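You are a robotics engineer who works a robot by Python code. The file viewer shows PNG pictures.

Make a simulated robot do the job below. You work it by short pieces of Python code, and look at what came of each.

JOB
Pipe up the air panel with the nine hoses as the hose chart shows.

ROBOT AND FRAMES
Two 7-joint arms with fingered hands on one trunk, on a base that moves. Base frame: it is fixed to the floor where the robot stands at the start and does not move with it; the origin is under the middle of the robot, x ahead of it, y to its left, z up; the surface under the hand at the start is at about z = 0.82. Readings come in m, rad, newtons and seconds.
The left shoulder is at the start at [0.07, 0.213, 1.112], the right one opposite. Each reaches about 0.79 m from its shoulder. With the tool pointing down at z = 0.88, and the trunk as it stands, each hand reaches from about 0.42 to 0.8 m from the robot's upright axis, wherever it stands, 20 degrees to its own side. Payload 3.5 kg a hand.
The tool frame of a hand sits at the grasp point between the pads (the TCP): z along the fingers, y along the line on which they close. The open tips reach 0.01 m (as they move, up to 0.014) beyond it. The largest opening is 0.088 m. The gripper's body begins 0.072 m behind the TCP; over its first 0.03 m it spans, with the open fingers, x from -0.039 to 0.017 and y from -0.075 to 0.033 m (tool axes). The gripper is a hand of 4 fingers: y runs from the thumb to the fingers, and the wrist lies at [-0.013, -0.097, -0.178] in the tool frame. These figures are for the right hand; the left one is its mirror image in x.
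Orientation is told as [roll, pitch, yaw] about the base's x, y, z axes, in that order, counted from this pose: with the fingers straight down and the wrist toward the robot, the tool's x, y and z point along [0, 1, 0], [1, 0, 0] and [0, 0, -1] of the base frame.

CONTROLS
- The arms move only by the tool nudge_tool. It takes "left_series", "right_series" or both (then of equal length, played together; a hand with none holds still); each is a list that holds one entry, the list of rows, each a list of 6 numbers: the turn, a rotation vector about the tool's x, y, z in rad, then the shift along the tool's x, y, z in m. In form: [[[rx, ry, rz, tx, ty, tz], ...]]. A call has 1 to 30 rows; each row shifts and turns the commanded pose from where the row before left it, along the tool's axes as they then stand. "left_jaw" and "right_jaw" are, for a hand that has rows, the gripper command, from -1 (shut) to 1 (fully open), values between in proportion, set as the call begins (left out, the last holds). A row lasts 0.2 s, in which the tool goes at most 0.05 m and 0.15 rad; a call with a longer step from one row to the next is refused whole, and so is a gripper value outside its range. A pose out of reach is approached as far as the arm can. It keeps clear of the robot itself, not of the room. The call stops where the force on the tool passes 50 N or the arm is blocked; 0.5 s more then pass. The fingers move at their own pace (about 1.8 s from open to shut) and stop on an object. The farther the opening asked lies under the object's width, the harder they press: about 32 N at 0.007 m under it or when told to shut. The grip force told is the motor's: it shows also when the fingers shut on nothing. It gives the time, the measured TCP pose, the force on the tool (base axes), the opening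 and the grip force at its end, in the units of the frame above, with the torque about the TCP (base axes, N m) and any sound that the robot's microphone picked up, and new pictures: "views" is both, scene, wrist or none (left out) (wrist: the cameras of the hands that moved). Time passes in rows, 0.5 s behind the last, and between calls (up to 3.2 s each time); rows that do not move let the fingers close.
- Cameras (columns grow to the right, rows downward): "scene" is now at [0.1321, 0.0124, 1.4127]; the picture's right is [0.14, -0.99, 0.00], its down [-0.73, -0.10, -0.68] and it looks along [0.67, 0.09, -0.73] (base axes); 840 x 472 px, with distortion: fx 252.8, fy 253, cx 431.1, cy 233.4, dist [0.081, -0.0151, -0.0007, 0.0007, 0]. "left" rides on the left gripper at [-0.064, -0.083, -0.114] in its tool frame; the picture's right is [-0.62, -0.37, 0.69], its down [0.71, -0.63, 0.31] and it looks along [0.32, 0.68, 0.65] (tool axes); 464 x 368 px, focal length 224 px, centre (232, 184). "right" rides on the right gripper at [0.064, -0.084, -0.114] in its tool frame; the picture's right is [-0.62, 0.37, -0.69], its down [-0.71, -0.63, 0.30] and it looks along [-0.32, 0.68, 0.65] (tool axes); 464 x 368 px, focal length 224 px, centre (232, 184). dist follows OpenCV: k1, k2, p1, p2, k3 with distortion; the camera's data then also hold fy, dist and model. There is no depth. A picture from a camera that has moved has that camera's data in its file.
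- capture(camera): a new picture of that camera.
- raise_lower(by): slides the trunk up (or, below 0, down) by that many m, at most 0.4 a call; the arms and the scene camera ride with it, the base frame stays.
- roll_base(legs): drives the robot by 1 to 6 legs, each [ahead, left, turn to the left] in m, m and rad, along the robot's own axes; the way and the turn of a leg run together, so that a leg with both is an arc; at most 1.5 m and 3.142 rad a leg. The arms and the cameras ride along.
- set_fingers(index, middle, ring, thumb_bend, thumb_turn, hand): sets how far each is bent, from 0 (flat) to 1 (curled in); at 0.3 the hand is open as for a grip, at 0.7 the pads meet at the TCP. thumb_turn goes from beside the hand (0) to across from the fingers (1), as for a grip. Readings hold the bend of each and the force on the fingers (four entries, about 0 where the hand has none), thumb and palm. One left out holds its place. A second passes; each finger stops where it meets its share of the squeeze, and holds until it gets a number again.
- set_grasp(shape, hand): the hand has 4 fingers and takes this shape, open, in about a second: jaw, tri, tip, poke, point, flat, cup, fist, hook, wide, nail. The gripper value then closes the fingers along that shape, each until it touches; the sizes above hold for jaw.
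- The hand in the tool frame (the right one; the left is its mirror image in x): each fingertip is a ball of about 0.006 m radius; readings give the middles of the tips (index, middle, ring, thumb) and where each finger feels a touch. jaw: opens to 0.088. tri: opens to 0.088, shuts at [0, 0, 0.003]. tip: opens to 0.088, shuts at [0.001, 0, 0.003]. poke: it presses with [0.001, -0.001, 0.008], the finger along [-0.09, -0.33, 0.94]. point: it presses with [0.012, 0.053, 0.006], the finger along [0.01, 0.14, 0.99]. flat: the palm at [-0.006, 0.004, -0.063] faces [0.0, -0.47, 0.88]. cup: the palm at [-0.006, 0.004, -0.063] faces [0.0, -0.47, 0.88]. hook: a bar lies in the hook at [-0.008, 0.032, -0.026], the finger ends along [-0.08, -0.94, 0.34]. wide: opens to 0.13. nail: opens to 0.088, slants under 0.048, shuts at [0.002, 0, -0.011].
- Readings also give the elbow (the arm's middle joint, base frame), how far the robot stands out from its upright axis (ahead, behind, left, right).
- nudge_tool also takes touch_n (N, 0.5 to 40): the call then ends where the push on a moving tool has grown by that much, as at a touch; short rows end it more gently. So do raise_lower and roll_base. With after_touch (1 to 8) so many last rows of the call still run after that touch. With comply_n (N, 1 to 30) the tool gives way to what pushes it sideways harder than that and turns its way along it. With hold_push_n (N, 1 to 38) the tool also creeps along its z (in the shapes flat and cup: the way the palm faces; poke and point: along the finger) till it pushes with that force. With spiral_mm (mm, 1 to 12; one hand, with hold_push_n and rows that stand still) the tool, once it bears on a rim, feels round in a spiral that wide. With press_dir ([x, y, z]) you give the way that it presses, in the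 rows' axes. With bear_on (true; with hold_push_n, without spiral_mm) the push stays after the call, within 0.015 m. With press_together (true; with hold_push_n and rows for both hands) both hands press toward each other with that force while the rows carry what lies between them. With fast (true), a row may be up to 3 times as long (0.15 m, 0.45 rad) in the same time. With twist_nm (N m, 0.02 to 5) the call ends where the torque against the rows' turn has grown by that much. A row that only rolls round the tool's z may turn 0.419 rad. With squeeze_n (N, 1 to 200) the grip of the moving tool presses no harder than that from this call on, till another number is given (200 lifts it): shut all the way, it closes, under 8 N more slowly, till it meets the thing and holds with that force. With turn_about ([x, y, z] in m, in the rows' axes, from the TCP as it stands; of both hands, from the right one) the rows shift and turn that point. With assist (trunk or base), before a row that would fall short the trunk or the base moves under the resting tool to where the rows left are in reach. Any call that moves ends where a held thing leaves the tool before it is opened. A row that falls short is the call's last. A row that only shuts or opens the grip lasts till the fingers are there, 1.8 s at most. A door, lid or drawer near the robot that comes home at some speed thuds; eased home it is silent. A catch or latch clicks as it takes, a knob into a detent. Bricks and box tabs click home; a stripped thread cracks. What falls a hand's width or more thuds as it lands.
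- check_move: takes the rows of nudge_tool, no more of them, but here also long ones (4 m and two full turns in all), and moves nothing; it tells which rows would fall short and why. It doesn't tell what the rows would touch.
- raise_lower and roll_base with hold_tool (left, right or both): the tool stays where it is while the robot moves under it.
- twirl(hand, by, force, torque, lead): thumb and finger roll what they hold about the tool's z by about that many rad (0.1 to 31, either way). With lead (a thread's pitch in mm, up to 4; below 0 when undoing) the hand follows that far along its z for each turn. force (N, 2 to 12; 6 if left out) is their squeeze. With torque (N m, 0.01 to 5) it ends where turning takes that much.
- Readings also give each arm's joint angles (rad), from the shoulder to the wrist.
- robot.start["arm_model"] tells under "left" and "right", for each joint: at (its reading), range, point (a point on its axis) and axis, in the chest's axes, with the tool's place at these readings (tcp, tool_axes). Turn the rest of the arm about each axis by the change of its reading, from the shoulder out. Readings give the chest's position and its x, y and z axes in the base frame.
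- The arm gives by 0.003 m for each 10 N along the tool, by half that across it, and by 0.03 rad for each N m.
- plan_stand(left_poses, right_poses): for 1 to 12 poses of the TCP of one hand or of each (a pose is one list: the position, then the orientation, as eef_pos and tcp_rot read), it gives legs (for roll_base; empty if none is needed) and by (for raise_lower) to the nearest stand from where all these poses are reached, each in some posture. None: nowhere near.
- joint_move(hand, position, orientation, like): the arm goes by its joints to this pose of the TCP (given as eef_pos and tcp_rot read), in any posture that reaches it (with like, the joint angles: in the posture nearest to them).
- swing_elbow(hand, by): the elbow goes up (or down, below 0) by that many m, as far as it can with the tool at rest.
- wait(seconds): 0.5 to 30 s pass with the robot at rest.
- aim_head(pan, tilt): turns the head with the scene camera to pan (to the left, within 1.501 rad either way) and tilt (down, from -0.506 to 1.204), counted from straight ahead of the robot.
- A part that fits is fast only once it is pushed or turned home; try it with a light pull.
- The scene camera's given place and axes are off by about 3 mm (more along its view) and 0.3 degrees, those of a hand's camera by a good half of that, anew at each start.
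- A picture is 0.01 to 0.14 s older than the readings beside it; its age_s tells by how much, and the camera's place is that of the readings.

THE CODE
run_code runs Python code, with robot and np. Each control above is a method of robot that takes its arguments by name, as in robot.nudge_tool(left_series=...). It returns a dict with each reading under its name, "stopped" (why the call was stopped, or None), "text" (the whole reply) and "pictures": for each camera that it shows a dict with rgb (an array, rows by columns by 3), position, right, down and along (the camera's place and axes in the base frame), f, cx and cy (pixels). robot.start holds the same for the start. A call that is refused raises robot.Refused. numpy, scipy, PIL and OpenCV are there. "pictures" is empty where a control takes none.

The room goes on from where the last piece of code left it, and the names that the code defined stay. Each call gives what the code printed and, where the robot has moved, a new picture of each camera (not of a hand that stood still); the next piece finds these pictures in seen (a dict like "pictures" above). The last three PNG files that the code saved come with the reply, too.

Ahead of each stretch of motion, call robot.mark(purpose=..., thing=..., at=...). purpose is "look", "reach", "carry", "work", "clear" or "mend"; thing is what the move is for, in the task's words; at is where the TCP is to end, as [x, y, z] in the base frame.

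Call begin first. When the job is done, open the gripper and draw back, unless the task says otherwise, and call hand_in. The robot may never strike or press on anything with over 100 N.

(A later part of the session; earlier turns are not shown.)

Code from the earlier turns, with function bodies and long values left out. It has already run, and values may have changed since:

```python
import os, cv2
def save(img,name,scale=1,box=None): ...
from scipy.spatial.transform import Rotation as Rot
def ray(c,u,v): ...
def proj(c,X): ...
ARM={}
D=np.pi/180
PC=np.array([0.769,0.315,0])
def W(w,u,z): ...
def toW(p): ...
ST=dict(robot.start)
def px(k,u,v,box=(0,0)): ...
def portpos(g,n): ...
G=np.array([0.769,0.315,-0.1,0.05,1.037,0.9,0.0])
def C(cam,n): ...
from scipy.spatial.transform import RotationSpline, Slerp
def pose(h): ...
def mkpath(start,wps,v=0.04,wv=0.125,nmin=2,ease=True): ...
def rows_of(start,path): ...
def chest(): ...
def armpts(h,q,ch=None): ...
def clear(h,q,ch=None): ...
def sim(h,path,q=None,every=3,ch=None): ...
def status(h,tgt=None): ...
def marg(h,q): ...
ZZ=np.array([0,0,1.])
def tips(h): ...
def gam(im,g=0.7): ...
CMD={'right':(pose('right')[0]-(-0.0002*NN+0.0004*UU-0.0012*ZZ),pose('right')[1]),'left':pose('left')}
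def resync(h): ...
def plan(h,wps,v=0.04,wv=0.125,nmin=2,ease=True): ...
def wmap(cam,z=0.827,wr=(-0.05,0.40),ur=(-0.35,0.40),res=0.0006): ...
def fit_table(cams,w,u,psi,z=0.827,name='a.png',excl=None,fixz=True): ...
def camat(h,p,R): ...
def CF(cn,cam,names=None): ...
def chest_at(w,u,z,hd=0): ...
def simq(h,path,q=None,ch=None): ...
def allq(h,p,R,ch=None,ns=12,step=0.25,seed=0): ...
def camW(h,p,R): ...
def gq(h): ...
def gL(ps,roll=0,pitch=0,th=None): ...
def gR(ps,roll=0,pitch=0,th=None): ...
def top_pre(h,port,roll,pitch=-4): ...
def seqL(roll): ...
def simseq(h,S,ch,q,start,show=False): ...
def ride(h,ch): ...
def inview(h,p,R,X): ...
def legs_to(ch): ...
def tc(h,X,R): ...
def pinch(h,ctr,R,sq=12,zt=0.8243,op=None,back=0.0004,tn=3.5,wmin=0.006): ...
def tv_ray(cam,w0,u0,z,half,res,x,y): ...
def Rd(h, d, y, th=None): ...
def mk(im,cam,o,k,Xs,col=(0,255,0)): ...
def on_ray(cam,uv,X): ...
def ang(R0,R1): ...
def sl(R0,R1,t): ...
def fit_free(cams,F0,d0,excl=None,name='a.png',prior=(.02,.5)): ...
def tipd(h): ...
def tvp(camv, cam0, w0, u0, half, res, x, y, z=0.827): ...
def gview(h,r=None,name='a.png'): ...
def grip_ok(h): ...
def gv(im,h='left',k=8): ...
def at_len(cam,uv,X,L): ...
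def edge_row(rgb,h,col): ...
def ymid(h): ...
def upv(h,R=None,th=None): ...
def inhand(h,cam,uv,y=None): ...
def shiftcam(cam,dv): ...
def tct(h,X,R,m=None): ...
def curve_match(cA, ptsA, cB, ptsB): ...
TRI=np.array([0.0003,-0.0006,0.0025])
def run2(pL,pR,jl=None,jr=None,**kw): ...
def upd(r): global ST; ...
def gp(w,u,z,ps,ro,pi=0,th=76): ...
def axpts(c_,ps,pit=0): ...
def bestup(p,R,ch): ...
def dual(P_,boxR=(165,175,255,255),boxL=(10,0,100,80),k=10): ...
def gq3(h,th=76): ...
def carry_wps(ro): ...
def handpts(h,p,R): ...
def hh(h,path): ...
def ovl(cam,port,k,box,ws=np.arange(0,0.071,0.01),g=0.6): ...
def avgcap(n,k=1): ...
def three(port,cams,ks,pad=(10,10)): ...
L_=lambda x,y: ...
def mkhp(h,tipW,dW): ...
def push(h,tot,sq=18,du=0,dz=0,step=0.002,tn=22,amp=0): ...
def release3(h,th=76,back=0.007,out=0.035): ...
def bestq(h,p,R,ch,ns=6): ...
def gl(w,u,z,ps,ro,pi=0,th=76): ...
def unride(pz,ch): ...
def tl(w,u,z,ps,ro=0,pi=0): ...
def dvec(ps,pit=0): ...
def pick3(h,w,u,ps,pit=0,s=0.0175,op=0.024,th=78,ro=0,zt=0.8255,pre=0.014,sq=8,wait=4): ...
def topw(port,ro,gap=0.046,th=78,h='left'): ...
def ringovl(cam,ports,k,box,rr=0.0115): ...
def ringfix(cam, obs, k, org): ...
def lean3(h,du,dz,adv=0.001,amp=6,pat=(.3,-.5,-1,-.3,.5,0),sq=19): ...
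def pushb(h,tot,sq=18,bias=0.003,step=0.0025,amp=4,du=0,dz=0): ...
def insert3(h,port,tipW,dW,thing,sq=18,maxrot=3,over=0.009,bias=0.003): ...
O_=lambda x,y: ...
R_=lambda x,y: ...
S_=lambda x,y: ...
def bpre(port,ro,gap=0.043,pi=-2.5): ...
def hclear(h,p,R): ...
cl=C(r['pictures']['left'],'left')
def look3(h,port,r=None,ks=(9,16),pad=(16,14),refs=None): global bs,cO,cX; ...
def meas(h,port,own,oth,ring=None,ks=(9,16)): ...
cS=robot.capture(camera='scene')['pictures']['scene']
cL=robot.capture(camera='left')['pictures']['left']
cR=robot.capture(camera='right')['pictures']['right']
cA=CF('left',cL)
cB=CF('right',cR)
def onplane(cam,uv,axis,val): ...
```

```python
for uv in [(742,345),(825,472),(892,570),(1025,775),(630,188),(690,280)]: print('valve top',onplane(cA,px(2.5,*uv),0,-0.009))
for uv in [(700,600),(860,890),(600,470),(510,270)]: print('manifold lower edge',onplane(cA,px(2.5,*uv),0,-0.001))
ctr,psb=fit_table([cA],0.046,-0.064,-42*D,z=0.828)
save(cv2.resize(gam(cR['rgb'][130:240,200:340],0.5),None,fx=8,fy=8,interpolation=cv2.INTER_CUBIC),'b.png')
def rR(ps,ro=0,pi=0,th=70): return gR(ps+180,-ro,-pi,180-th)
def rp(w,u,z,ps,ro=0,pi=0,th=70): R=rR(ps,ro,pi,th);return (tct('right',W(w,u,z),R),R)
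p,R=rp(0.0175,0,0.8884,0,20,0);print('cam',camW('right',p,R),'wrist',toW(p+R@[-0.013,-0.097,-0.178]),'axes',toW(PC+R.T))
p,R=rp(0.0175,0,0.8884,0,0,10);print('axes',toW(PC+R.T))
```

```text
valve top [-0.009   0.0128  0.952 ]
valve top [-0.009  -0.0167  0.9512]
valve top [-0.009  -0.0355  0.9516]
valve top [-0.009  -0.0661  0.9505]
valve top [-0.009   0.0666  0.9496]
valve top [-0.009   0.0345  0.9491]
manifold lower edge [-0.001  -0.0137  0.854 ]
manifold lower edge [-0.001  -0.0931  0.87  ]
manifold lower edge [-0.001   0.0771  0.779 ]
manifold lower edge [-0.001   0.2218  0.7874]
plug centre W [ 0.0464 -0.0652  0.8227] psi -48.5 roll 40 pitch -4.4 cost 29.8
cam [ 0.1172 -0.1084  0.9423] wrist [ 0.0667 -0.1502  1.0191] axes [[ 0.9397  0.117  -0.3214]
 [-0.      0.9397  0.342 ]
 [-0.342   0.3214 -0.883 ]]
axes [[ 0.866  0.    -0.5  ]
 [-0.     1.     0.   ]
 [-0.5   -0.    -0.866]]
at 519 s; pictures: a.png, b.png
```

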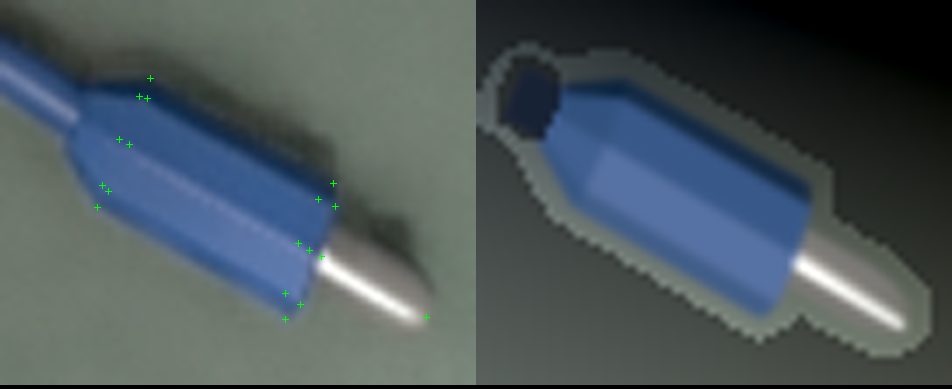

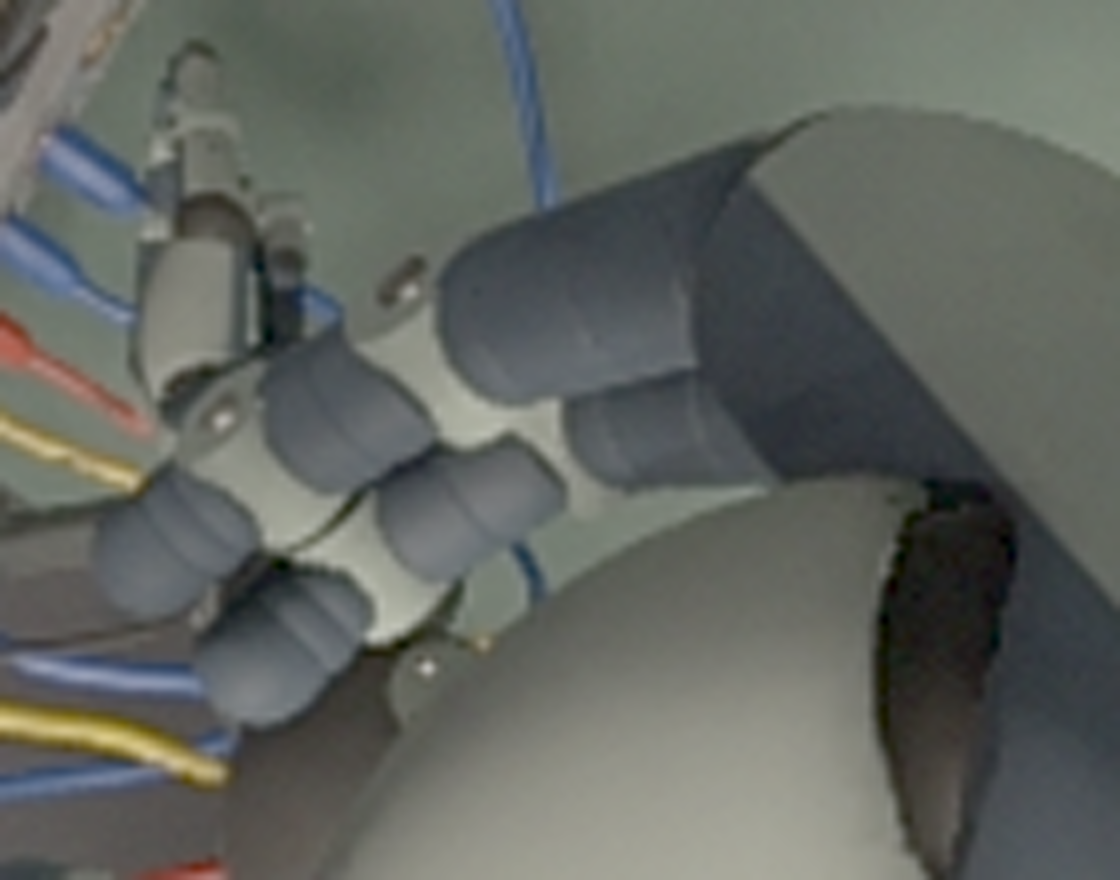

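```python
for uv in [(704,864),(664,842),(582,793),(480,742),(360,672)]: print('L',onplane(cA,px(2.5,*uv),2,0.8265))
for uv in [(642,248),(645,264),(651,302),(668,385)]: print('R',onplane(cB,px(2.5,*uv),2,0.8265))
p,R=pose('right')
def ontool(cam,uv,ax,val):
    d=ray(cam,*uv);d=d[1] if isinstance(d,tuple) else d;o=R.T@(cam['position']-p);dl=R.T@d;return o+dl*(val-o[ax])/dl[ax]
cR0=C(cR,'right')
print('ring pip',[ontool(cR0,px(8,425,665,(200,130)),0,x) for x in (-0.016,-0.02)])
print('ring outer',[ontool(cR0,px(8,390,690,(200,130)),0,x) for x in (-0.016,-0.02)])
print('index pip',[ontool(cR0,px(8,403,287,(200,130)),0,x) for x in (0.018,0.02)],'dip',[ontool(cR0,px(8,224,418,(200,130)),0,x) for x in (0.014,0.016)])
print(ST['right_joint angles'],ARM['right']['lim'].T)
for st in [(0.68,0.022,-18),(0.68,0.05,0),(0.68,0.05,15),(0.68,0.05,30),(0.68,-0.05,15),(0.68,-0.05,30)]:
    for cz in (1.22,):
        ch=chest_at(st[0],st[1],cz,st[2]*D);print(st,cz)
        for n,ps_ in [('pickB2',rp(0.05,-0.06,0.828,-48,6)),('P5',rp(0.0175,0,0.8884,0,10)),('P5 r30',rp(0.0175,0,0.8884,0,30)),('P9',rp(0.0175,-0.2,0.8884,0,0)),('pickY2',rp(0.234,-0.14,0.828,-80,6))]:
            print('   ',n,bestq('right',*ps_,ch))
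```

```text
L [ 0.0291 -0.0834  0.8265]
L [ 0.0382 -0.0737  0.8265]
L [ 0.0576 -0.0517  0.8265]
L [ 0.0849 -0.0246  0.8265]
L [0.1197 0.014  0.8265]
R [ 0.0289 -0.0817  0.8265]
R [ 0.0377 -0.0721  0.8265]
R [ 0.0595 -0.0469  0.8265]
R [0.119  0.0159 0.8265]
ring pip [array([-0.016 ,  0.0237, -0.0085]), array([-0.02  ,  0.0291, -0.0032])]
ring outer [array([-0.016 ,  0.0215, -0.0051]), array([-0.02  ,  0.0268,  0.0003])]
index pip [array([ 0.018 ,  0.0259, -0.0318]), array([ 0.02  ,  0.0211, -0.0354])] dip [array([ 0.014 ,  0.0261, -0.0075]), array([ 0.016 ,  0.0216, -0.0118])]
[1.679, 0.26, 1.11, 0.574, 0.141, -1.309, 1.459] [[-1.1519 -0.4014 -2.5656  0.0349 -1.4661 -2.0071 -3.002 ]
 [ 2.9671  2.5656  2.5656  2.5133  1.4661  2.0071  3.002 ]]
(0.68, 0.022, -18) 1.22
    pickB2 None
    P5 None
    P5 r30 None
    P9 None
    pickY2 (array([ 1.  ,  0.38,  1.58,  1.77,  0.67,  1.26, -1.47]), 0.74)
(0.68, 0.05, 0) 1.22
    pickB2 (array([ 1.74, -0.21, -0.13,  1.29, -0.25,  0.37, -0.57]), 0.19)
    P5 (array([ 1.3 , -0.2 , -1.86,  0.24, -0.75,  1.04,  0.36]), 0.2)
    P5 r30 None
    P9 None
    pickY2 (array([ 1.71,  0.25,  0.6 ,  2.03,  0.97,  1.02, -0.04]), 0.48)
(0.68, 0.05, 15) 1.22
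    pickB2 (array([ 1.81,  0.05, -0.22,  1.57, -0.33,  0.56, -0.65]), 0.46)
    P5 (array([ 1.15, -0.18, -2.06,  0.84, -1.2 ,  1.45, -0.03]), 0.22)
    P5 r30 (array([ 1.1 , -0.14, -1.81,  0.88, -0.71,  1.69,  0.31]), 0.26)
    P9 None
    pickY2 (array([1.72, 0.2 , 0.29, 2.2 , 1.14, 1.08, 0.57]), 0.31)
(0.68, 0.05, 30) 1.22
    pickB2 (array([ 1.79,  0.19, -0.53,  1.75, -0.58,  0.76, -0.63]), 0.59)
    P5 (array([ 0.88, -0.14, -1.9 ,  1.43, -0.03,  1.82,  0.98]), 0.19)
    P5 r30 (array([ 1.04, -0.04, -1.5 ,  1.28,  0.01,  1.93,  0.85]), 0.08)
    P9 None
    pickY2 (array([ 1.06,  1.29,  1.26,  2.33,  1.26,  1.44, -0.22]), 0.19)
(0.68, -0.05, 15) 1.22
    pickB2 (array([ 1.79,  0.02,  0.14,  1.47,  0.05,  0.49, -0.62]), 0.43)
    P5 (array([ 1.43, -0.27, -1.35,  0.73, -1.15,  0.77, -0.27]), 0.14)
    P5 r30 None
    P9 None
    pickY2 (array([ 0.56,  0.82,  1.91,  2.14,  0.36,  1.63, -1.6 ]), 0.38)
(0.68, -0.05, 30) 1.22
    pickB2 (array([ 1.87,  0.31, -0.01,  1.72, -0.04,  0.67, -0.66]), 0.72)
    P5 (array([ 1.  , -0.19, -2.17,  1.18, -1.22,  1.58,  0.1 ]), 0.21)
    P5 r30 (array([ 1.06, -0.11, -1.82,  1.09, -1.12,  1.75,  0.01]), 0.26)
    P9 None
    pickY2 (array([ 1.43,  0.75,  0.35,  2.27, -1.17,  1.72, -1.88]), 0.25)
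at 519 s; pictures: none, as the robot has not moved
```

```python
for h,g,ro in [('left',gl,23),('left',gl,-90),('right',gp,90),('right',gp,-23)]:
    p,R=g(0.0175,0,0.8884,0,ro,0,72);print(h,ro,'cam',camW(h,p,R),'wrist',toW(p+R@np.array([-0.013 if h=='right' else .013,-0.097,-0.178])))
import time
def bq(h,p,R,ch,ns=4,cl=0.075):
    qs=allq(h,p,R,ch,ns=ns,step=0.2);qs=[x for x in qs if min(clear(h,x,ch)[:3])>cl]
    if not qs: return None
    x=max(qs,key=lambda x:marg(h,x));return np.round(x,2),round(float(marg(h,x)),2),round(float(min(clear(h,x,ch)[:3])),3)
t0=time.time()
for st in [(0.68,0.022,-18),(0.68,-0.1,-18),(0.68,-0.1,-40),(0.68,-0.25,-20),(0.68,-0.25,-45),(0.68,-0.4,-30)]:
    ch=chest_at(st[0],st[1],1.22,st[2]*D);print(st)
    for k in (5,7,9):
        print('   P',k,bq('left',*gl(0.0175,(5-k)*.05,0.8884,0,23 if k<9 else 0,0,72),ch))
print(time.time()-t0)
```

```text
left 23 cam [-0.0071 -0.1278  0.9759] wrist [ 0.0859 -0.1542  1.005 ]
left -90 cam [-0.0071  0.1305  0.9718] wrist [0.0859 0.1676 0.9848]
right 90 cam [-0.0071 -0.1305  0.9718] wrist [ 0.0859 -0.1676  0.9848]
right -23 cam [-0.0071  0.1278  0.9759] wrist [0.0859 0.1542 1.005 ]
(0.68, 0.022, -18)
   P 5 None
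   P 7 None
   P 9 None
(0.68, -0.1, -18)
   P 5 (array([1.18, 0.03, 2.19, 0.28, 0.97, 1.76, 0.04]), 0.25, 0.106)
   P 7 None
   P 9 None
(0.68, -0.1, -40)
   P 5 None
   P 7 None
   P 9 None
(0.68, -0.25, -20)
   P 5 None
   P 7 None
   P 9 None
(0.68, -0.25, -45)
   P 5 None
   P 7 None
   P 9 None
(0.68, -0.4, -30)
   P 5 None
   P 7 None
   P 9 None
2.318988800048828
at 519 s; pictures: none, as the robot has not moved
```

```python
t0=time.time();res={}
for h,g,ro,sts in [('right',gp,88,[(w,u,hd) for w in (0.68,) for u in (0.25,0.15,0.05,-0.05,-0.15) for hd in (-15,0,15,30,45)]),('left',gl,22,[(0.68,u,hd) for u in (0.1,0,-0.1,-0.2,-0.3) for hd in (-60,-45,-30,-15,0)])]:
    for k in (5,6,7,8,9):
        best=[]
        for st in sts:
            for cz in (1.12,1.2,1.27):
                ch=chest_at(st[0],st[1],cz,st[2]*D);r_=bq(h,*g(0.0175,(5-k)*.05,0.8884,0,ro if (k<9 or h=='right') else 0,0,72),ch,ns=2,cl=0.07)
                if r_: best.append((r_[1],r_[2],st,cz))
        best.sort(reverse=True);print(h,k,len(best),best[:4],round(time.time()-t0))
        if time.time()-t0>100: break
```

```text
right 5 24 [(0.44, 0.096, (0.68, 0.15, 15), 1.27), (0.37, 0.077, (0.68, 0.25, 30), 1.27), (0.35, 0.083, (0.68, 0.15, 0), 1.2), (0.32, 0.094, (0.68, 0.15, 0), 1.12)] 5
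right 6 9 [(0.26, 0.071, (0.68, 0.05, 30), 1.27), (0.24, 0.074, (0.68, 0.15, 30), 1.27), (0.22, 0.072, (0.68, 0.15, 15), 1.2), (0.2, 0.073, (0.68, 0.25, 30), 1.2)] 10
right 7 0 [] 14
right 8 0 [] 19
right 9 0 [] 23
left 5 22 [(0.47, 0.088, (0.68, -0.3, 0), 1.2), (0.46, 0.094, (0.68, -0.3, -15), 1.27), (0.39, 0.101, (0.68, -0.2, -15), 1.27), (0.34, 0.091, (0.68, -0.2, 0), 1.2)] 29
left 6 4 [(0.19, 0.074, (0.68, -0.1, -30), 1.27), (0.15, 0.072, (0.68, -0.2, -15), 1.2), (0.13, 0.071, (0.68, 0, -30), 1.2), (0.08, 0.071, (0.68, -0.3, -15), 1.2)] 33
left 7 0 [] 37
left 8 0 [] 41
left 9 0 [] 45
at 519 s; pictures: none, as the robot has not moved
```

```python
p,R=pose('left');cL0=C(cL,'left')
im=cv2.resize(gam(cL['rgb'][160:270,170:280],0.5),None,fx=9,fy=9,interpolation=cv2.INTER_CUBIC)
save(mk(im,cL0,(170,160),9,list(tips('left'))),'a.png')
im=cv2.resize(gam(cR['rgb'][125:215,185:265],0.55),None,fx=11,fy=11,interpolation=cv2.INTER_CUBIC)
save(mk(im,cB,(185,125),11,list(tips('left'))+[p+R@np.array([0.025,0.02,z]) for z in (-0.015,-0.025,-0.035)]),'b.png')
print({k:v for k,v in ST.items() if k.startswith('left')})
```

```text
{'left_eef_pos': [0.7496, 0.3175, 0.8898], 'left_tcp_rot': [-0.649, 0.316, 1.504], 'left_contact_force': [0.0, 0.4, 0.4], 'left_wrist_torque': [0.0, 0.0, 0.02], 'left_width': 0.002, 'left_grip_force': 0.0, 'left_shape': 'tip', 'left_bend': [0.67, 0.93, 0.95, 0.71, 1.0], 'left_finger forces': [0.0, 0.1, 0.0, 0.0, 0.0, 0.0], 'left_fingertips': [[-0.0012, 0.0074, 0.0036], [0.0072, -0.0032, -0.0398], [0.0211, -0.0052, -0.0455], [-0.0002, -0.0068, 0.0033]], 'left_joint angles': [1.637, -0.033, 0.764, 0.979, 1.243, 0.087, 1.761], 'left_elbow': [0.5095, 0.4264, 1.2221], 'left_mean force': [0.14, 0.16, 1.12], "left joints allow a turn about the tool's z of": [2.269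, -2.793], 'left_touch': [None, None, None, None]}
at 519 s; pictures: a.png, b.png
```

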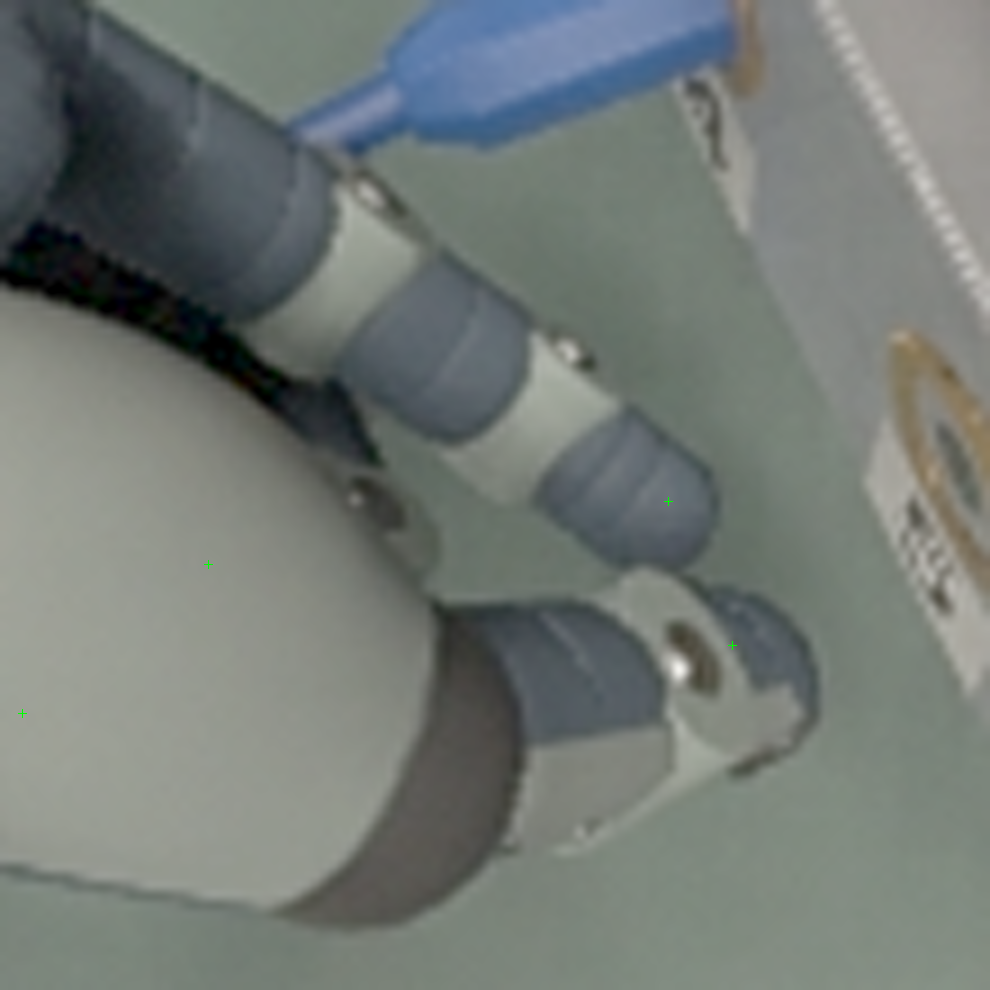

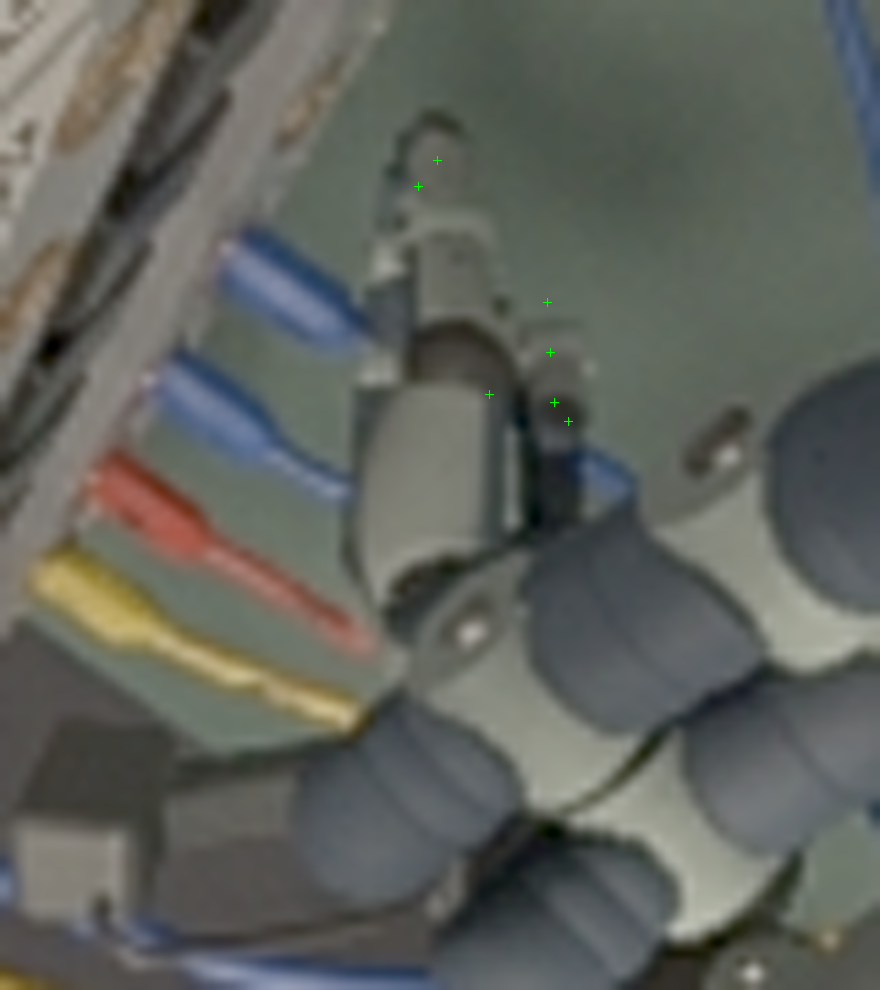

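```python
t0=time.time()
for k in (5,6,7,8,9):
    best=[]
    for ro in (-30,-10,10):
        bb=[]
        for st in [(0.68,u,hd) for u in (0.2,0.1,0,-0.1) for hd in (10,25,40,55)]:
            for cz in (1.2,1.27):
                ch=chest_at(st[0],st[1],cz,st[2]*D);r_=bq('right',*rp(0.0175,(5-k)*.05,0.8884,0,ro,0,70),ch,ns=2,cl=0.075)
                if r_: bb.append((r_[1],r_[2],st,cz,r_[0].tolist()))
        bb.sort(reverse=True);print(k,ro,len(bb),[b[:4] for b in bb[:3]],bb[0][4] if bb else '')
print(time.time()-t0)
```

```text
5 -30 30 [(1.06, 0.202, (0.68, 0, 40), 1.27), (1.03, 0.211, (0.68, 0.2, 25), 1.27), (1.0, 0.197, (0.68, -0.1, 55), 1.27)] [1.91, 0.67, 0.27, 1.44, 0.35, -0.11, -1.8]
5 -10 31 [(1.14, 0.119, (0.68, -0.1, 40), 1.27), (1.09, 0.124, (0.68, 0.1, 25), 1.27), (1.08, 0.125, (0.68, 0.2, 25), 1.27)] [1.75, 0.78, 0.58, 1.37, 0.2, -0.07, -1.84]
5 10 25 [(0.59, 0.076, (0.68, 0.2, 55), 1.27), (0.53, 0.078, (0.68, -0.1, 40), 1.27), (0.51, 0.078, (0.68, -0.1, 55), 1.27)] [1.65, 1.94, 0.61, 1.14, -0.11, -0.87, -2.42]
6 -30 31 [(1.04, 0.164, (0.68, 0.2, 25), 1.27), (1.02, 0.164, (0.68, 0, 40), 1.27), (1.01, 0.166, (0.68, 0.1, 25), 1.27)] [1.91, 0.64, -0.16, 1.3, -0.16, -0.3, -1.92]
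6 -10 32 [(1.1, 0.086, (0.68, 0.1, 25), 1.27), (1.07, 0.088, (0.68, 0, 25), 1.27), (1.06, 0.094, (0.68, -0.1, 40), 1.27)] [1.85, 0.76, 0.1, 1.3, -0.27, -0.34, -1.91]
6 10 17 [(0.44, 0.077, (0.68, 0.1, 10), 1.27), (0.38, 0.093, (0.68, 0.2, 10), 1.2), (0.37, 0.098, (0.68, 0.2, 25), 1.27)] [1.15, 0.04, -1.91, 0.5, -0.87, 1.35, 0.09]
7 -30 32 [(1.06, 0.126, (0.68, -0.1, 40), 1.27), (1.06, 0.12, (0.68, 0.2, 25), 1.27), (1.03, 0.124, (0.68, 0.1, 25), 1.27)] [1.91, 0.67, 0.27, 1.44, 0.35, -0.11, -1.8]
7 -10 32 [(1.01, 0.08, (0.68, -0.1, 40), 1.27), (0.87, 0.078, (0.68, -0.1, 40), 1.2), (0.85, 0.076, (0.68, -0.1, 25), 1.27)] [1.94, 0.62, -0.21, 1.48, -0.45, -0.05, -1.56]
7 10 2 [(0.2, 0.076, (0.68, -0.1, 40), 1.27), (0.03, 0.076, (0.68, 0.1, 40), 1.27)] [1.62, 0.52, -0.61, 1.22, -1.26, 0.29, -1.26]
8 -30 32 [(1.05, 0.084, (0.68, 0.2, 25), 1.27), (1.04, 0.089, (0.68, 0.1, 25), 1.27), (1.02, 0.096, (0.68, -0.1, 40), 1.27)] [1.85, 0.79, -0.3, 1.1, -0.37, -0.43, -1.96]
8 -10 25 [(0.96, 0.076, (0.68, -0.1, 40), 1.27), (0.74, 0.076, (0.68, -0.1, 40), 1.2), (0.71, 0.076, (0.68, -0.1, 55), 1.27)] [2.01, 0.8, -0.19, 1.51, -0.39, -0.12, -1.75]
8 10 1 [(0.04, 0.077, (0.68, -0.1, 40), 1.27)] [1.52, 0.57, -0.75, 1.12, -1.43, 0.37, -1.24]
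9 -30 32 [(1.03, 0.077, (0.68, 0, 25), 1.27), (0.97, 0.083, (0.68, -0.1, 40), 1.27), (0.97, 0.082, (0.68, 0, 40), 1.27)] [1.91, 0.63, 0.03, 1.34, 0.04, -0.26, -1.96]
9 -10 20 [(0.83, 0.076, (0.68, -0.1, 40), 1.27), (0.72, 0.076, (0.68, -0.1, 25), 1.27), (0.64, 0.076, (0.68, -0.1, 40), 1.2)] [1.98, 0.78, -0.41, 1.47, -0.64, -0.12, -1.69]
9 10 0 [] 
53.89840483665466
at 519 s; pictures: none, as the robot has not moved
```

```python
cS_=CF('scene',cS)
save(wmap(cS_,0.826,(-0.02,0.42),(-0.32,0.40),0.0006),'a.png')
save(wmap(cB,0.826,(0.0,0.42),(-0.32,0.05),0.0005),'b.png')
save(wmap(cA,0.826,(0.0,0.36),(-0.12,0.40),0.0005),'c.png')
```

```text
refs ['T5', 'T7', 'T8', 'T9', 'P9'] camfix scene [ 0.   0.1 -0.  -0.6  0.1 -0.2] [-0.01  0.04 -0.06  0.02 -0.    0.    0.11  0.02 -0.03 -0.05]
at 519 s; pictures: a.png, b.png, c.png
```

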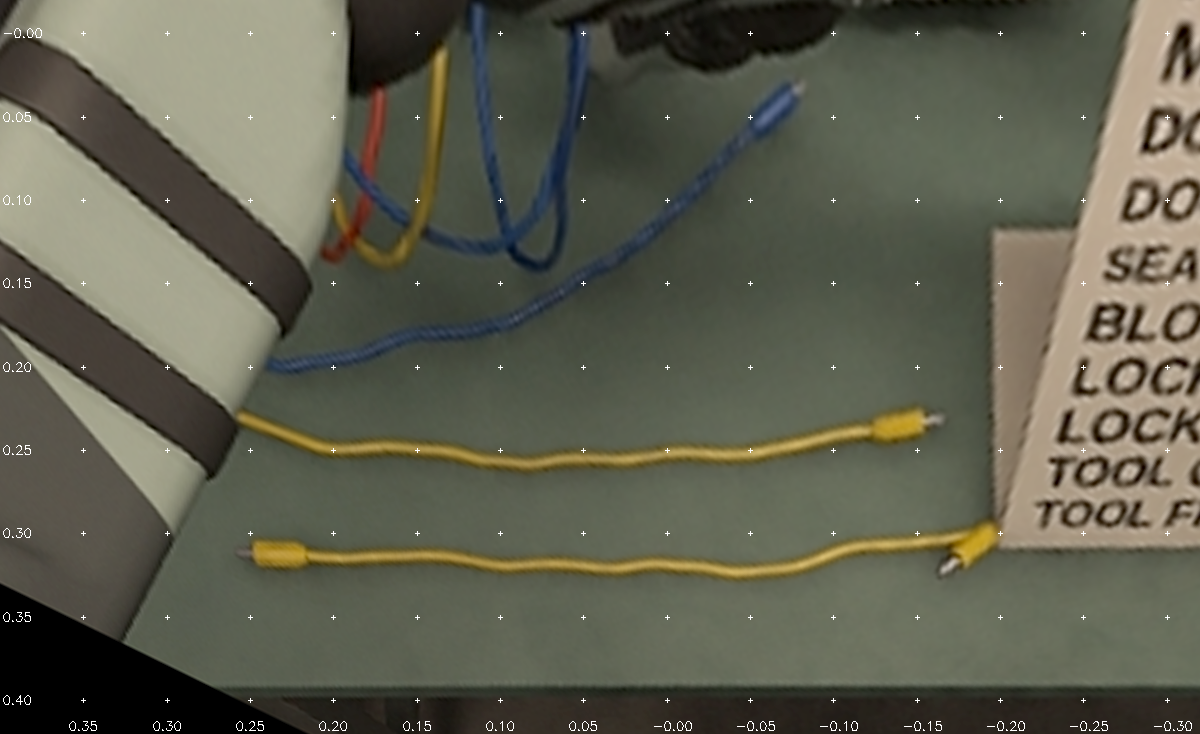

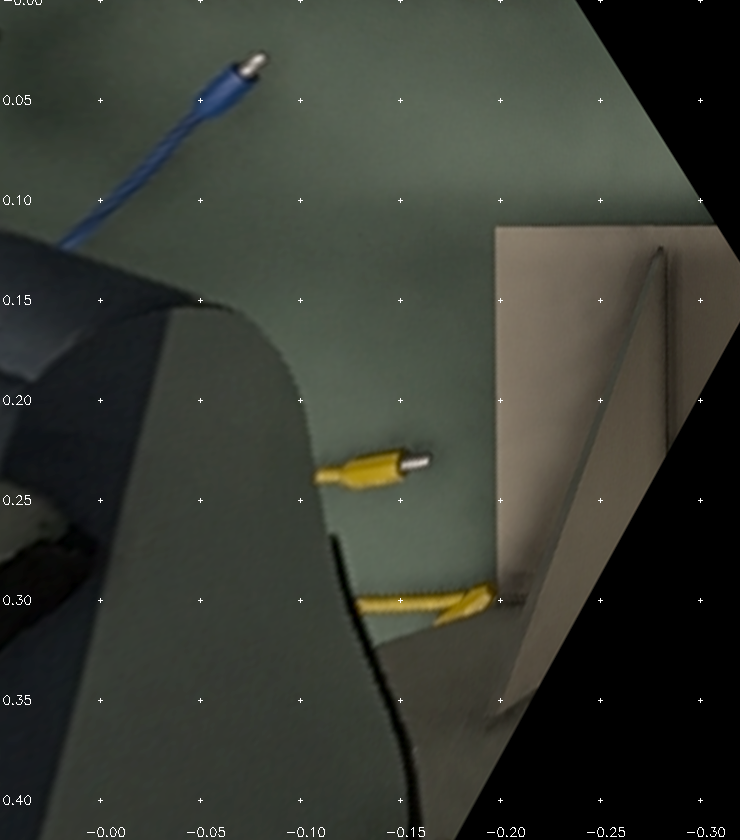

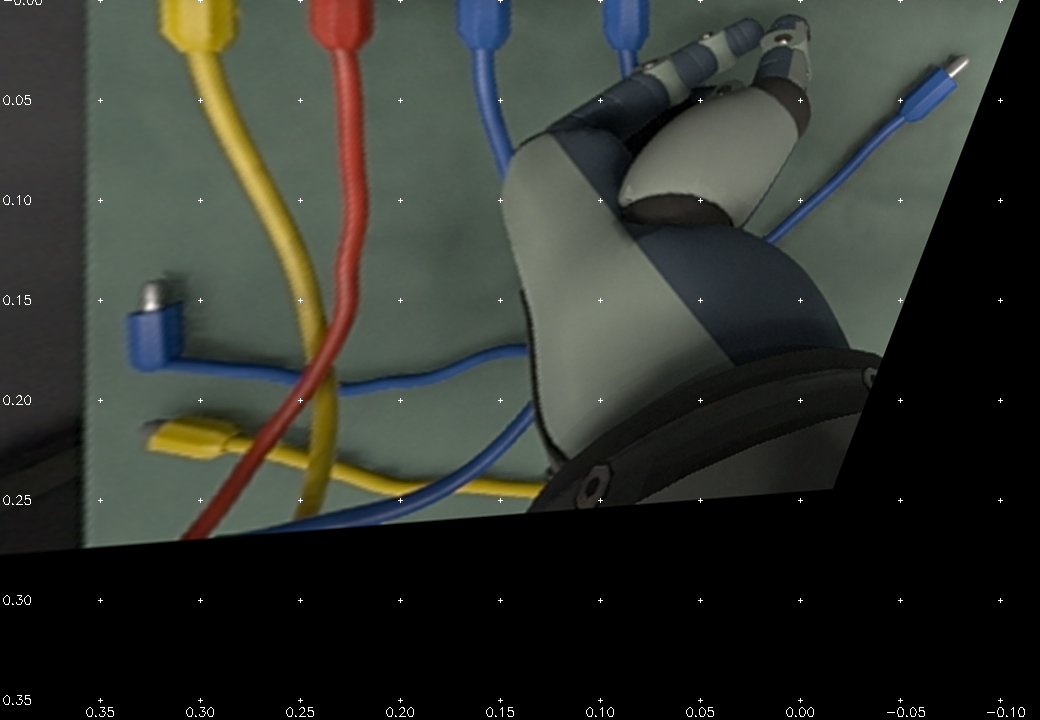

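```python
t0=time.time()
tasks=[('pickB2','right',rp(0.05,-0.06,0.828,-48,7,0,68)),('P5','right',rp(0.03,0,0.8884,0,0,0,68)),('pickY2','right',rp(0.235,-0.134,0.828,-82,7,0,68)),('P9','right',rp(0.04,-0.2,0.8884,0,-48,0,66)),('pickYn','right',rp(0.305,-0.12,0.828,-95,7,0,68)),('P8','right',rp(0.04,-0.15,0.8884,0,-32,0,66)),('P7','right',rp(0.04,-0.1,0.8884,0,-17,0,66)),
 ('YnL','left',gl(0.313,0.22,0.828,-90,0,0,76)),('B2L left','left',gl(0.172,0.323,0.828,0,0,0,78))]
for st in [(0.68,0.1,15),(0.68,0.1,25),(0.68,0.0,25),(0.68,0.0,35),(0.70,0.15,25)]:
    for cz in (1.22,1.27):
        ch=chest_at(st[0],st[1],cz,st[2]*D);print(st,cz,[(n,(lambda r:r and r[1:])(bq(h,*ps_,ch,ns=5))) for n,h,ps_ in tasks])
print(time.time()-t0)
```

```text
(0.68, 0.1, 15) 1.22 [('pickB2', (0.72, 0.078)), ('P5', (0.43, 0.079)), ('pickY2', (0.31, 0.163)), ('P9', (0.84, 0.077)), ('pickYn', (0.17, 0.157)), ('P8', (0.28, 0.076)), ('P7', (0.08, 0.076)), ('YnL', (0.44, 0.505)), ('B2L left', (0.17, 0.424))]
(0.68, 0.1, 15) 1.27 [('pickB2', (0.73, 0.078)), ('P5', (0.94, 0.076)), ('pickY2', (0.48, 0.163)), ('P9', (0.85, 0.077)), ('pickYn', (0.32, 0.194)), ('P8', (0.33, 0.076)), ('P7', (0.22, 0.076)), ('YnL', (0.57, 0.505)), ('B2L left', (0.38, 0.424))]
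(0.68, 0.1, 25) 1.22 [('pickB2', (0.81, 0.077)), ('P5', (0.56, 0.076)), ('pickY2', (0.23, 0.163)), ('P9', (0.86, 0.077)), ('pickYn', (0.1, 0.184)), ('P8', (0.42, 0.076)), ('P7', (0.18, 0.076)), ('YnL', (0.58, 0.505)), ('B2L left', (0.28, 0.424))]
(0.68, 0.1, 25) 1.27 [('pickB2', (0.89, 0.076)), ('P5', (1.02, 0.076)), ('pickY2', (0.41, 0.155)), ('P9', (0.92, 0.077)), ('pickYn', (0.27, 0.187)), ('P8', (0.51, 0.076)), ('P7', (0.32, 0.076)), ('YnL', (0.7, 0.505)), ('B2L left', (0.23, 0.424))]
(0.68, 0.0, 25) 1.22 [('pickB2', (0.8, 0.08)), ('P5', (0.83, 0.076)), ('pickY2', (0.26, 0.124)), ('P9', (0.91, 0.078)), ('pickYn', (0.02, 0.228)), ('P8', (0.25, 0.076)), ('P7', (0.13, 0.076)), ('YnL', (0.58, 0.505)), ('B2L left', (0.4, 0.424))]
(0.68, 0.0, 25) 1.27 [('pickB2', (0.82, 0.079)), ('P5', (0.9, 0.076)), ('pickY2', (0.42, 0.14)), ('P9', (0.91, 0.078)), ('pickYn', (0.1, 0.163)), ('P8', (0.31, 0.076)), ('P7', (0.26, 0.076)), ('YnL', (0.71, 0.505)), ('B2L left', (0.43, 0.424))]
(0.68, 0.0, 35) 1.22 [('pickB2', (0.69, 0.088)), ('P5', (0.9, 0.079)), ('pickY2', (0.17, 0.113)), ('P9', (0.79, 0.078)), ('pickYn', (0.04, 0.228)), ('P8', (0.46, 0.076)), ('P7', (0.13, 0.076)), ('YnL', (0.74, 0.505)), ('B2L left', (0.2, 0.424))]
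(0.68, 0.0, 35) 1.27 [('pickB2', (0.84, 0.085)), ('P5', (1.02, 0.078)), ('pickY2', (0.35, 0.128)), ('P9', (0.9, 0.079)), ('pickYn', (0.1, 0.228)), ('P8', (0.57, 0.076)), ('P7', (0.27, 0.076)), ('YnL', (0.86, 0.505)), ('B2L left', (0.06, 0.424))]
(0.7, 0.15, 25) 1.22 [('pickB2', (0.85, 0.076)), ('P5', (0.99, 0.076)), ('pickY2', (0.3, 0.162)), ('P9', (0.93, 0.076)), ('pickYn', (0.15, 0.201)), ('P8', (0.33, 0.076)), ('P7', (0.2, 0.076)), ('YnL', (0.69, 0.505)), ('B2L left', None)]
(0.7, 0.15, 25) 1.27 [('pickB2', (0.84, 0.078)), ('P5', (1.01, 0.077)), ('pickY2', (0.47, 0.163)), ('P9', (0.96, 0.076)), ('pickYn', (0.34, 0.201)), ('P8', (0.42, 0.076)), ('P7', (0.34, 0.077)), ('YnL', (0.7, 0.505)), ('B2L left', None)]
14.362863302230835
at 519 s; pictures: none, as the robot has not moved
```

```python
S1=chest_at(0.69,0.10,1.27,20*D)
print('chest now',toW(chest()[0]),'shoulder',toW(armpts('left',np.array(ST['left_joint angles']))[2][1]))
for a in [(0.065,0.21,1.135,0,-100,0,72),(0.08,0.18,1.12,0,-90,0,76),(0.09,0.18,1.12,-15,-90,0,72),(0.10,0.2,1.12,-25,-90,0,72),(0.09,0.15,1.12,0,-90,0,85),(0.09,0.16,1.11,0,-80,0,85),(0.1,0.16,1.11,-15,-80,0,85)]:
    p,R=gl(*a);c_=camat('left',p,R);print(a,'cam',np.round(camW('left',p,R),3),np.round(proj(c_,np.array([portpos(G,n) for n in ('P5','P7','P9','T5','T9')]))).tolist(),bq('left',p,R,S1))
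wps=[tl(0.075,-0.025,0.895,-5,-14),tl(0.2,-0.03,0.915,-35,-8),tl(0.305,0.08,0.90,-75,0),tl(0.3125,0.22,0.862,-90,2),tl(0.3125,0.235,0.842,-90,3)]
pA=plan('left',wps,v=0.04,wv=0.125);print(len(pA));q=sim('left',pA,every=3)
q=sim('left',mkpath(pA[-1],[tl(0.3125,0.315,0.83,-90,3)]),q=q)
```

```text
chest now [0.6795 0.0218 1.2227] shoulder [0.5481 0.2013 1.223 ]
(0.065, 0.21, 1.135, 0, -100, 0, 72) cam [0.04  0.353 1.194] [[250.0, 135.0], [264.0, 159.0], [274.0, 176.0], [290.0, 183.0], [305.0, 215.0]] (array([ 1.3 , -0.28, -2.14,  0.24,  0.75,  1.48, -0.87]), 0.12, 0.601)
(0.08, 0.18, 1.12, 0, -90, 0, 76) cam [0.046 0.308 1.203] [[274.0, 142.0], [292.0, 168.0], [305.0, 189.0], [321.0, 188.0], [344.0, 231.0]] (array([ 1.34, -0.27, -2.41,  0.15,  0.92,  1.37, -0.69]), 0.11, 0.565)
(0.09, 0.18, 1.12, -15, -90, 0, 72) cam [0.032 0.3   1.203] [[288.0, 120.0], [312.0, 145.0], [329.0, 164.0], [342.0, 162.0], [376.0, 203.0]] (array([ 1.42, -0.31, -2.25,  0.11,  0.18,  1.58, -1.49]), 0.08, 0.571)
(0.1, 0.2, 1.12, -25, -90, 0, 72) cam [0.023 0.308 1.203] [[306.0, 101.0], [334.0, 122.0], [355.0, 139.0], [368.0, 139.0], [410.0, 175.0]] None
(0.09, 0.15, 1.12, 0, -90, 0, 85) cam [0.037 0.272 1.203] [[279.0, 114.0], [303.0, 142.0], [321.0, 163.0], [332.0, 157.0], [367.0, 203.0]] (array([ 1.39, -0.33, -2.3 ,  0.09,  0.51,  1.49, -1.15]), 0.06, 0.543)
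(0.09, 0.16, 1.11, 0, -80, 0, 85) cam [0.037 0.265 1.213] [[303.0, 138.0], [329.0, 167.0], [349.0, 190.0], [359.0, 181.0], [402.0, 235.0]] (array([ 1.42, -0.34, -2.47,  0.11,  0.56,  1.5 , -1.06]), 0.06, 0.539)
(0.1, 0.16, 1.11, -15, -80, 0, 85) cam [0.021 0.248 1.213] [[316.0, 106.0], [352.0, 129.0], [382.0, 148.0], [383.0, 139.0], [452.0, 187.0]] None
17
2 [ 1.72 -0.07  0.8   1.51  1.4   0.37  2.1 ] e0.000 m0.06 elb [0.28 0.07 1.24] chart [0.337, 0.153, 0.148, 0.143, 0.125]
5 [ 1.83 -0.15  0.74  2.01  1.45  0.55  2.31] e0.000 m0.02 elb [0.3  0.05 1.28] chart [0.344, 0.247, 0.234, 0.171, 0.154]
8 [ 1.75 -0.38  0.38  2.39  1.45  0.81  2.94] e0.076 m0.02 elb [0.33 0.   1.24] chart [0.31, 0.31, 0.335, 0.25, 0.26]
11 [ 1.69 -0.38 -0.24  2.49  0.09  1.78  1.43] e0.012 m0.02 elb [0.32 0.01 1.23] chart [0.303, 0.303, 0.392, 0.28, 0.34]
14 [ 1.12 -0.25 -0.8   2.29  0.26  1.99  1.82] e0.071 m0.02 elb [0.32 0.07 1.08] chart [0.304, 0.304, 0.494, 0.445, 0.463]
16 [ 0.93 -0.2  -0.95  2.12  0.08  1.99  1.75] e0.074 m0.02 elb [0.35 0.1  1.03] chart [0.325, 0.325, 0.525, 0.479, 0.494]
2 [ 0.77 -0.01 -1.05  1.92  0.01  1.99  1.77] e0.087 m0.02 elb [0.36 0.16 1.  ] chart [0.381, 0.381, 0.592, 0.559, 0.562]
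3 [ 0.76  0.02 -1.05  1.89  0.    1.99  1.77] e0.087 m0.02 elb [0.36 0.17 1.  ] chart [0.39, 0.39, 0.601, 0.569, 0.571]
at 519 s; pictures: none, as the robot has not moved
```

```python
wps=[tl(0.08,-0.02,0.895,-3,-20),tl(0.18,-0.025,0.905,-15,-22),tl(0.255,-0.02,0.915,-30,-20)]
pA=plan('left',wps,v=0.04,wv=0.125);print(len(pA));qL=sim('left',pA,every=2)
rows=rows_of(CMD['left'],pA);print(robot.check_move(left_series=[rows])['text'][:400])
o0,R0c=chest();chU=(o0+0.05*ZZ,R0c);S1=chest_at(0.69,0.10,o0[2]+0.05,20*D)
print(legs_to(S1))
pR_=(pose('right')[0]+0.05*ZZ,pose('right')[1]);q=np.array(ST['right_joint angles']);fr=Slerp([0,1],Rot.from_matrix([R0c,S1[1]]))
for t in np.linspace(0,1,11)[1:]:
    ch=(chU[0]+(S1[0]-chU[0])*t,fr(t).as_matrix());q,m,c,e=simq('right',[pR_],q,ch);Q=ch[1]@R0c.T;pl=ch[0]+Q@(pA[-1][0]-o0)
    if round(t*10)%2==0: print(np.round(q,2),m,c,e,'left',np.round(toW(pl),3))
qR=q;PL1=(pl,Q@pA[-1][1])
wR=[gp(0.13,-0.16,1.16,45,55,0,85),rp(0.13,-0.09,1.08,-75,-15,0,76),rp(0.09,-0.06,0.95,-52,-5,0,70),rp(0.058,-0.058,0.865,-48,5,0,68),rp(0.05,-0.06,0.842,-48,7,0,68)]
pB=mkpath(pR_,wR,v=0.04,wv=0.13);print(len(pB));q=sim('right',pB,q=qR,every=2,ch=S1)
print([hclear('right',*x) for x in pB[::2]])
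pC=mkpath(PL1,[tl(0.315,0.26,0.89,-75,0),tl(0.3125,0.235,0.842,-90,3)]);print(len(pC));q=sim('left',pC,q=qL,every=3,ch=S1)
q=sim('left',mkpath(pC[-1],[tl(0.3125,0.315,0.83,-90,3)]),q=q,ch=S1)
```

```text
8
1 [ 1.68 -0.01  0.83  1.33  1.32  0.3   2.06] e0.000 m0.15 elb [0.28 0.08 1.24] chart [0.342, 0.133, 0.132, 0.138, 0.155]
3 [1.74 0.03 0.87 1.74 1.4  0.43 2.3 ] e0.000 m0.06 elb [0.27 0.09 1.25] chart [0.357, 0.192, 0.184, 0.164, 0.15]
5 [ 1.8  -0.06  0.84  2.07  1.45  0.51  2.52] e0.000 m0.02 elb [0.29 0.07 1.27] chart [0.353, 0.26, 0.246, 0.176, 0.178]
7 [ 1.85 -0.16  0.79  2.24  1.45  0.55  2.66] e0.000 m0.02 elb [0.3  0.05 1.28] chart [0.347, 0.3, 0.283, 0.179, 0.203]
every row is in reach
left fingertips at the last pose, as now bent (base frame): [[0.525, 0.33, 0.911], [0.494, 0.35, 0.94], [0.48, 0.355, 0.936], [0.515, 0.319, 0.917]]
[[-0.012673488341863206, 0.07579157207055821, 0.6725086413426407]]
[ 1.74  0.54  1.08  0.81  0.18 -1.23  1.42] 0.77 0.167 0.0 left [0.257 0.055 0.967]
[ 1.82  0.8   1.02  0.97  0.2  -1.19  1.37] 0.82 0.167 0.0 left [0.265 0.128 0.967]
[ 1.94  1.03  0.9   1.07  0.25 -1.19  1.31] 0.82 0.167 0.0 left [0.28  0.199 0.968]
[ 2.17  1.23  0.68  1.12  0.36 -1.22  1.2 ] 0.78 0.167 0.0 left [0.303 0.268 0.968]
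[ 2.61  1.36  0.29  1.06  0.65 -1.29  0.94] 0.36 0.167 0.0 left [0.333 0.333 0.968]
29
1 [ 2.6   1.24  0.16  1.04  0.63 -1.38  0.79] e0.000 m0.37 elb [ 0.39 -0.31  1.34] chart [0.349, 0.233, 0.187, 0.124, 0.213]
3 [ 2.59  1.09  0.02  1.06  0.59 -1.44  0.64] e0.000 m0.38 elb [ 0.37 -0.29  1.38] chart [0.364, 0.253, 0.212, 0.112, 0.228]
5 [ 2.59  0.94 -0.1   1.12  0.54 -1.43  0.5 ] e0.000 m0.38 elb [ 0.36 -0.26  1.4 ] chart [0.382, 0.271, 0.234, 0.101, 0.237]
7 [ 2.58  0.8  -0.18  1.2   0.49 -1.38  0.38] e0.000 m0.39 elb [ 0.36 -0.23  1.43] chart [0.396, 0.285, 0.252, 0.093, 0.24]
9 [ 2.56  0.65 -0.23  1.28  0.44 -1.3   0.27] e0.000 m0.41 elb [ 0.35 -0.2   1.45] chart [0.406, 0.296, 0.265, 0.089, 0.239]
11 [ 2.58  0.55 -0.25  1.39  0.39 -1.16  0.15] e0.000 m0.39 elb [ 0.35 -0.18  1.47] chart [0.418, 0.301, 0.268, 0.088, 0.239]
13 [ 2.61  0.47 -0.26  1.51  0.34 -0.98  0.04] e0.000 m0.36 elb [ 0.36 -0.16  1.48] chart [0.429, 0.305, 0.265, 0.088, 0.239]
15 [ 2.64  0.39 -0.26  1.64  0.29 -0.79 -0.07] e0.000 m0.33 elb [ 0.37 -0.14  1.5 ] chart [0.437, 0.308, 0.26, 0.09, 0.236]
17 [ 2.65  0.32 -0.25  1.78  0.25 -0.58 -0.19] e0.000 m0.32 elb [ 0.37 -0.12  1.5 ] chart [0.443, 0.307, 0.253, 0.095, 0.231]
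19 [ 2.63  0.26 -0.23  1.9   0.21 -0.33 -0.31] e0.000 m0.33 elb [ 0.37 -0.1   1.51] chart [0.445, 0.301, 0.241, 0.102, 0.224]
21 [ 2.58  0.23 -0.21  2.01  0.15 -0.06 -0.46] e0.000 m0.39 elb [ 0.36 -0.09  1.5 ] chart [0.442, 0.283, 0.221, 0.116, 0.212]
23 [ 2.35  0.29 -0.18  1.96  0.03  0.23 -0.66] e0.000 m0.55 elb [ 0.32 -0.09  1.45] chart [0.406, 0.219, 0.168, 0.132, 0.188]
25 [ 2.06  0.37 -0.15  1.81 -0.17  0.45 -0.89] e0.000 m0.71 elb [ 0.28 -0.09  1.38] chart [0.333, 0.142, 0.124, 0.123, 0.165]
27 [ 1.76  0.43 -0.1   1.56 -0.38  0.57 -1.01] e0.000 m0.84 elb [ 0.26 -0.11  1.3 ] chart [0.253, 0.086, 0.086, 0.105, 0.16]
28 [ 1.7   0.44 -0.09  1.5  -0.41  0.58 -1.01] e0.000 m0.84 elb [ 0.26 -0.11  1.28] chart [0.238, 0.078, 0.078, 0.104, 0.161]
[(0.058, 0.038), (0.062, 0.035), (0.06, 0.037), (0.061, 0.042), (0.065, 0.05), (0.072, 0.047), (0.077, 0.042), (0.084, 0.044), (0.091, 0.051), (0.092, 0.059), (0.093, 0.066), (0.094, 0.062), (0.089, 0.042), (0.088, 0.021), (0.089, 0.01)]
16
2 [ 1.83 -0.17  0.67  2.29  1.42  0.83  2.5 ] e0.000 m0.04 elb [0.41 0.36 1.33] chart [0.656, 0.53, 0.53, 0.532, 0.526]
5 [ 1.84 -0.09  0.51  2.28  1.01  1.17  1.89] e0.000 m0.23 elb [0.41 0.38 1.33] chart [0.682, 0.561, 0.561, 0.516, 0.522]
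8 [ 1.8  -0.38 -0.26  2.18 -1.    1.2   0.38] e0.000 m0.02 elb [0.4  0.32 1.31] chart [0.617, 0.617, 0.6, 0.495, 0.516]
11 [ 1.63 -0.38 -0.42  1.96 -1.34  1.   -0.07] e0.000 m0.02 elb [0.4  0.32 1.26] chart [0.605, 0.605, 0.603, 0.469, 0.507]
14 [ 1.45 -0.36 -0.48  1.63 -1.33  0.81 -0.17] e0.000 m0.04 elb [0.41 0.33 1.21] chart [0.6, 0.6, 0.592, 0.439, 0.495]
15 [ 1.42 -0.36 -0.49  1.57 -1.32  0.78 -0.17] e0.000 m0.04 elb [0.41 0.33 1.21] chart [0.599, 0.599, 0.589, 0.435, 0.492]
2 [ 1.35 -0.18 -0.58  1.4  -1.41  0.67 -0.18] e0.000 m0.06 elb [0.42 0.38 1.19] chart [0.645, 0.645, 0.656, 0.505, 0.558]
3 [ 1.34 -0.16 -0.59  1.38 -1.42  0.66 -0.17] e0.000 m0.05 elb [0.42 0.39 1.18] chart [0.651, 0.651, 0.665, 0.514, 0.567]
at 519 s; pictures: scene
```

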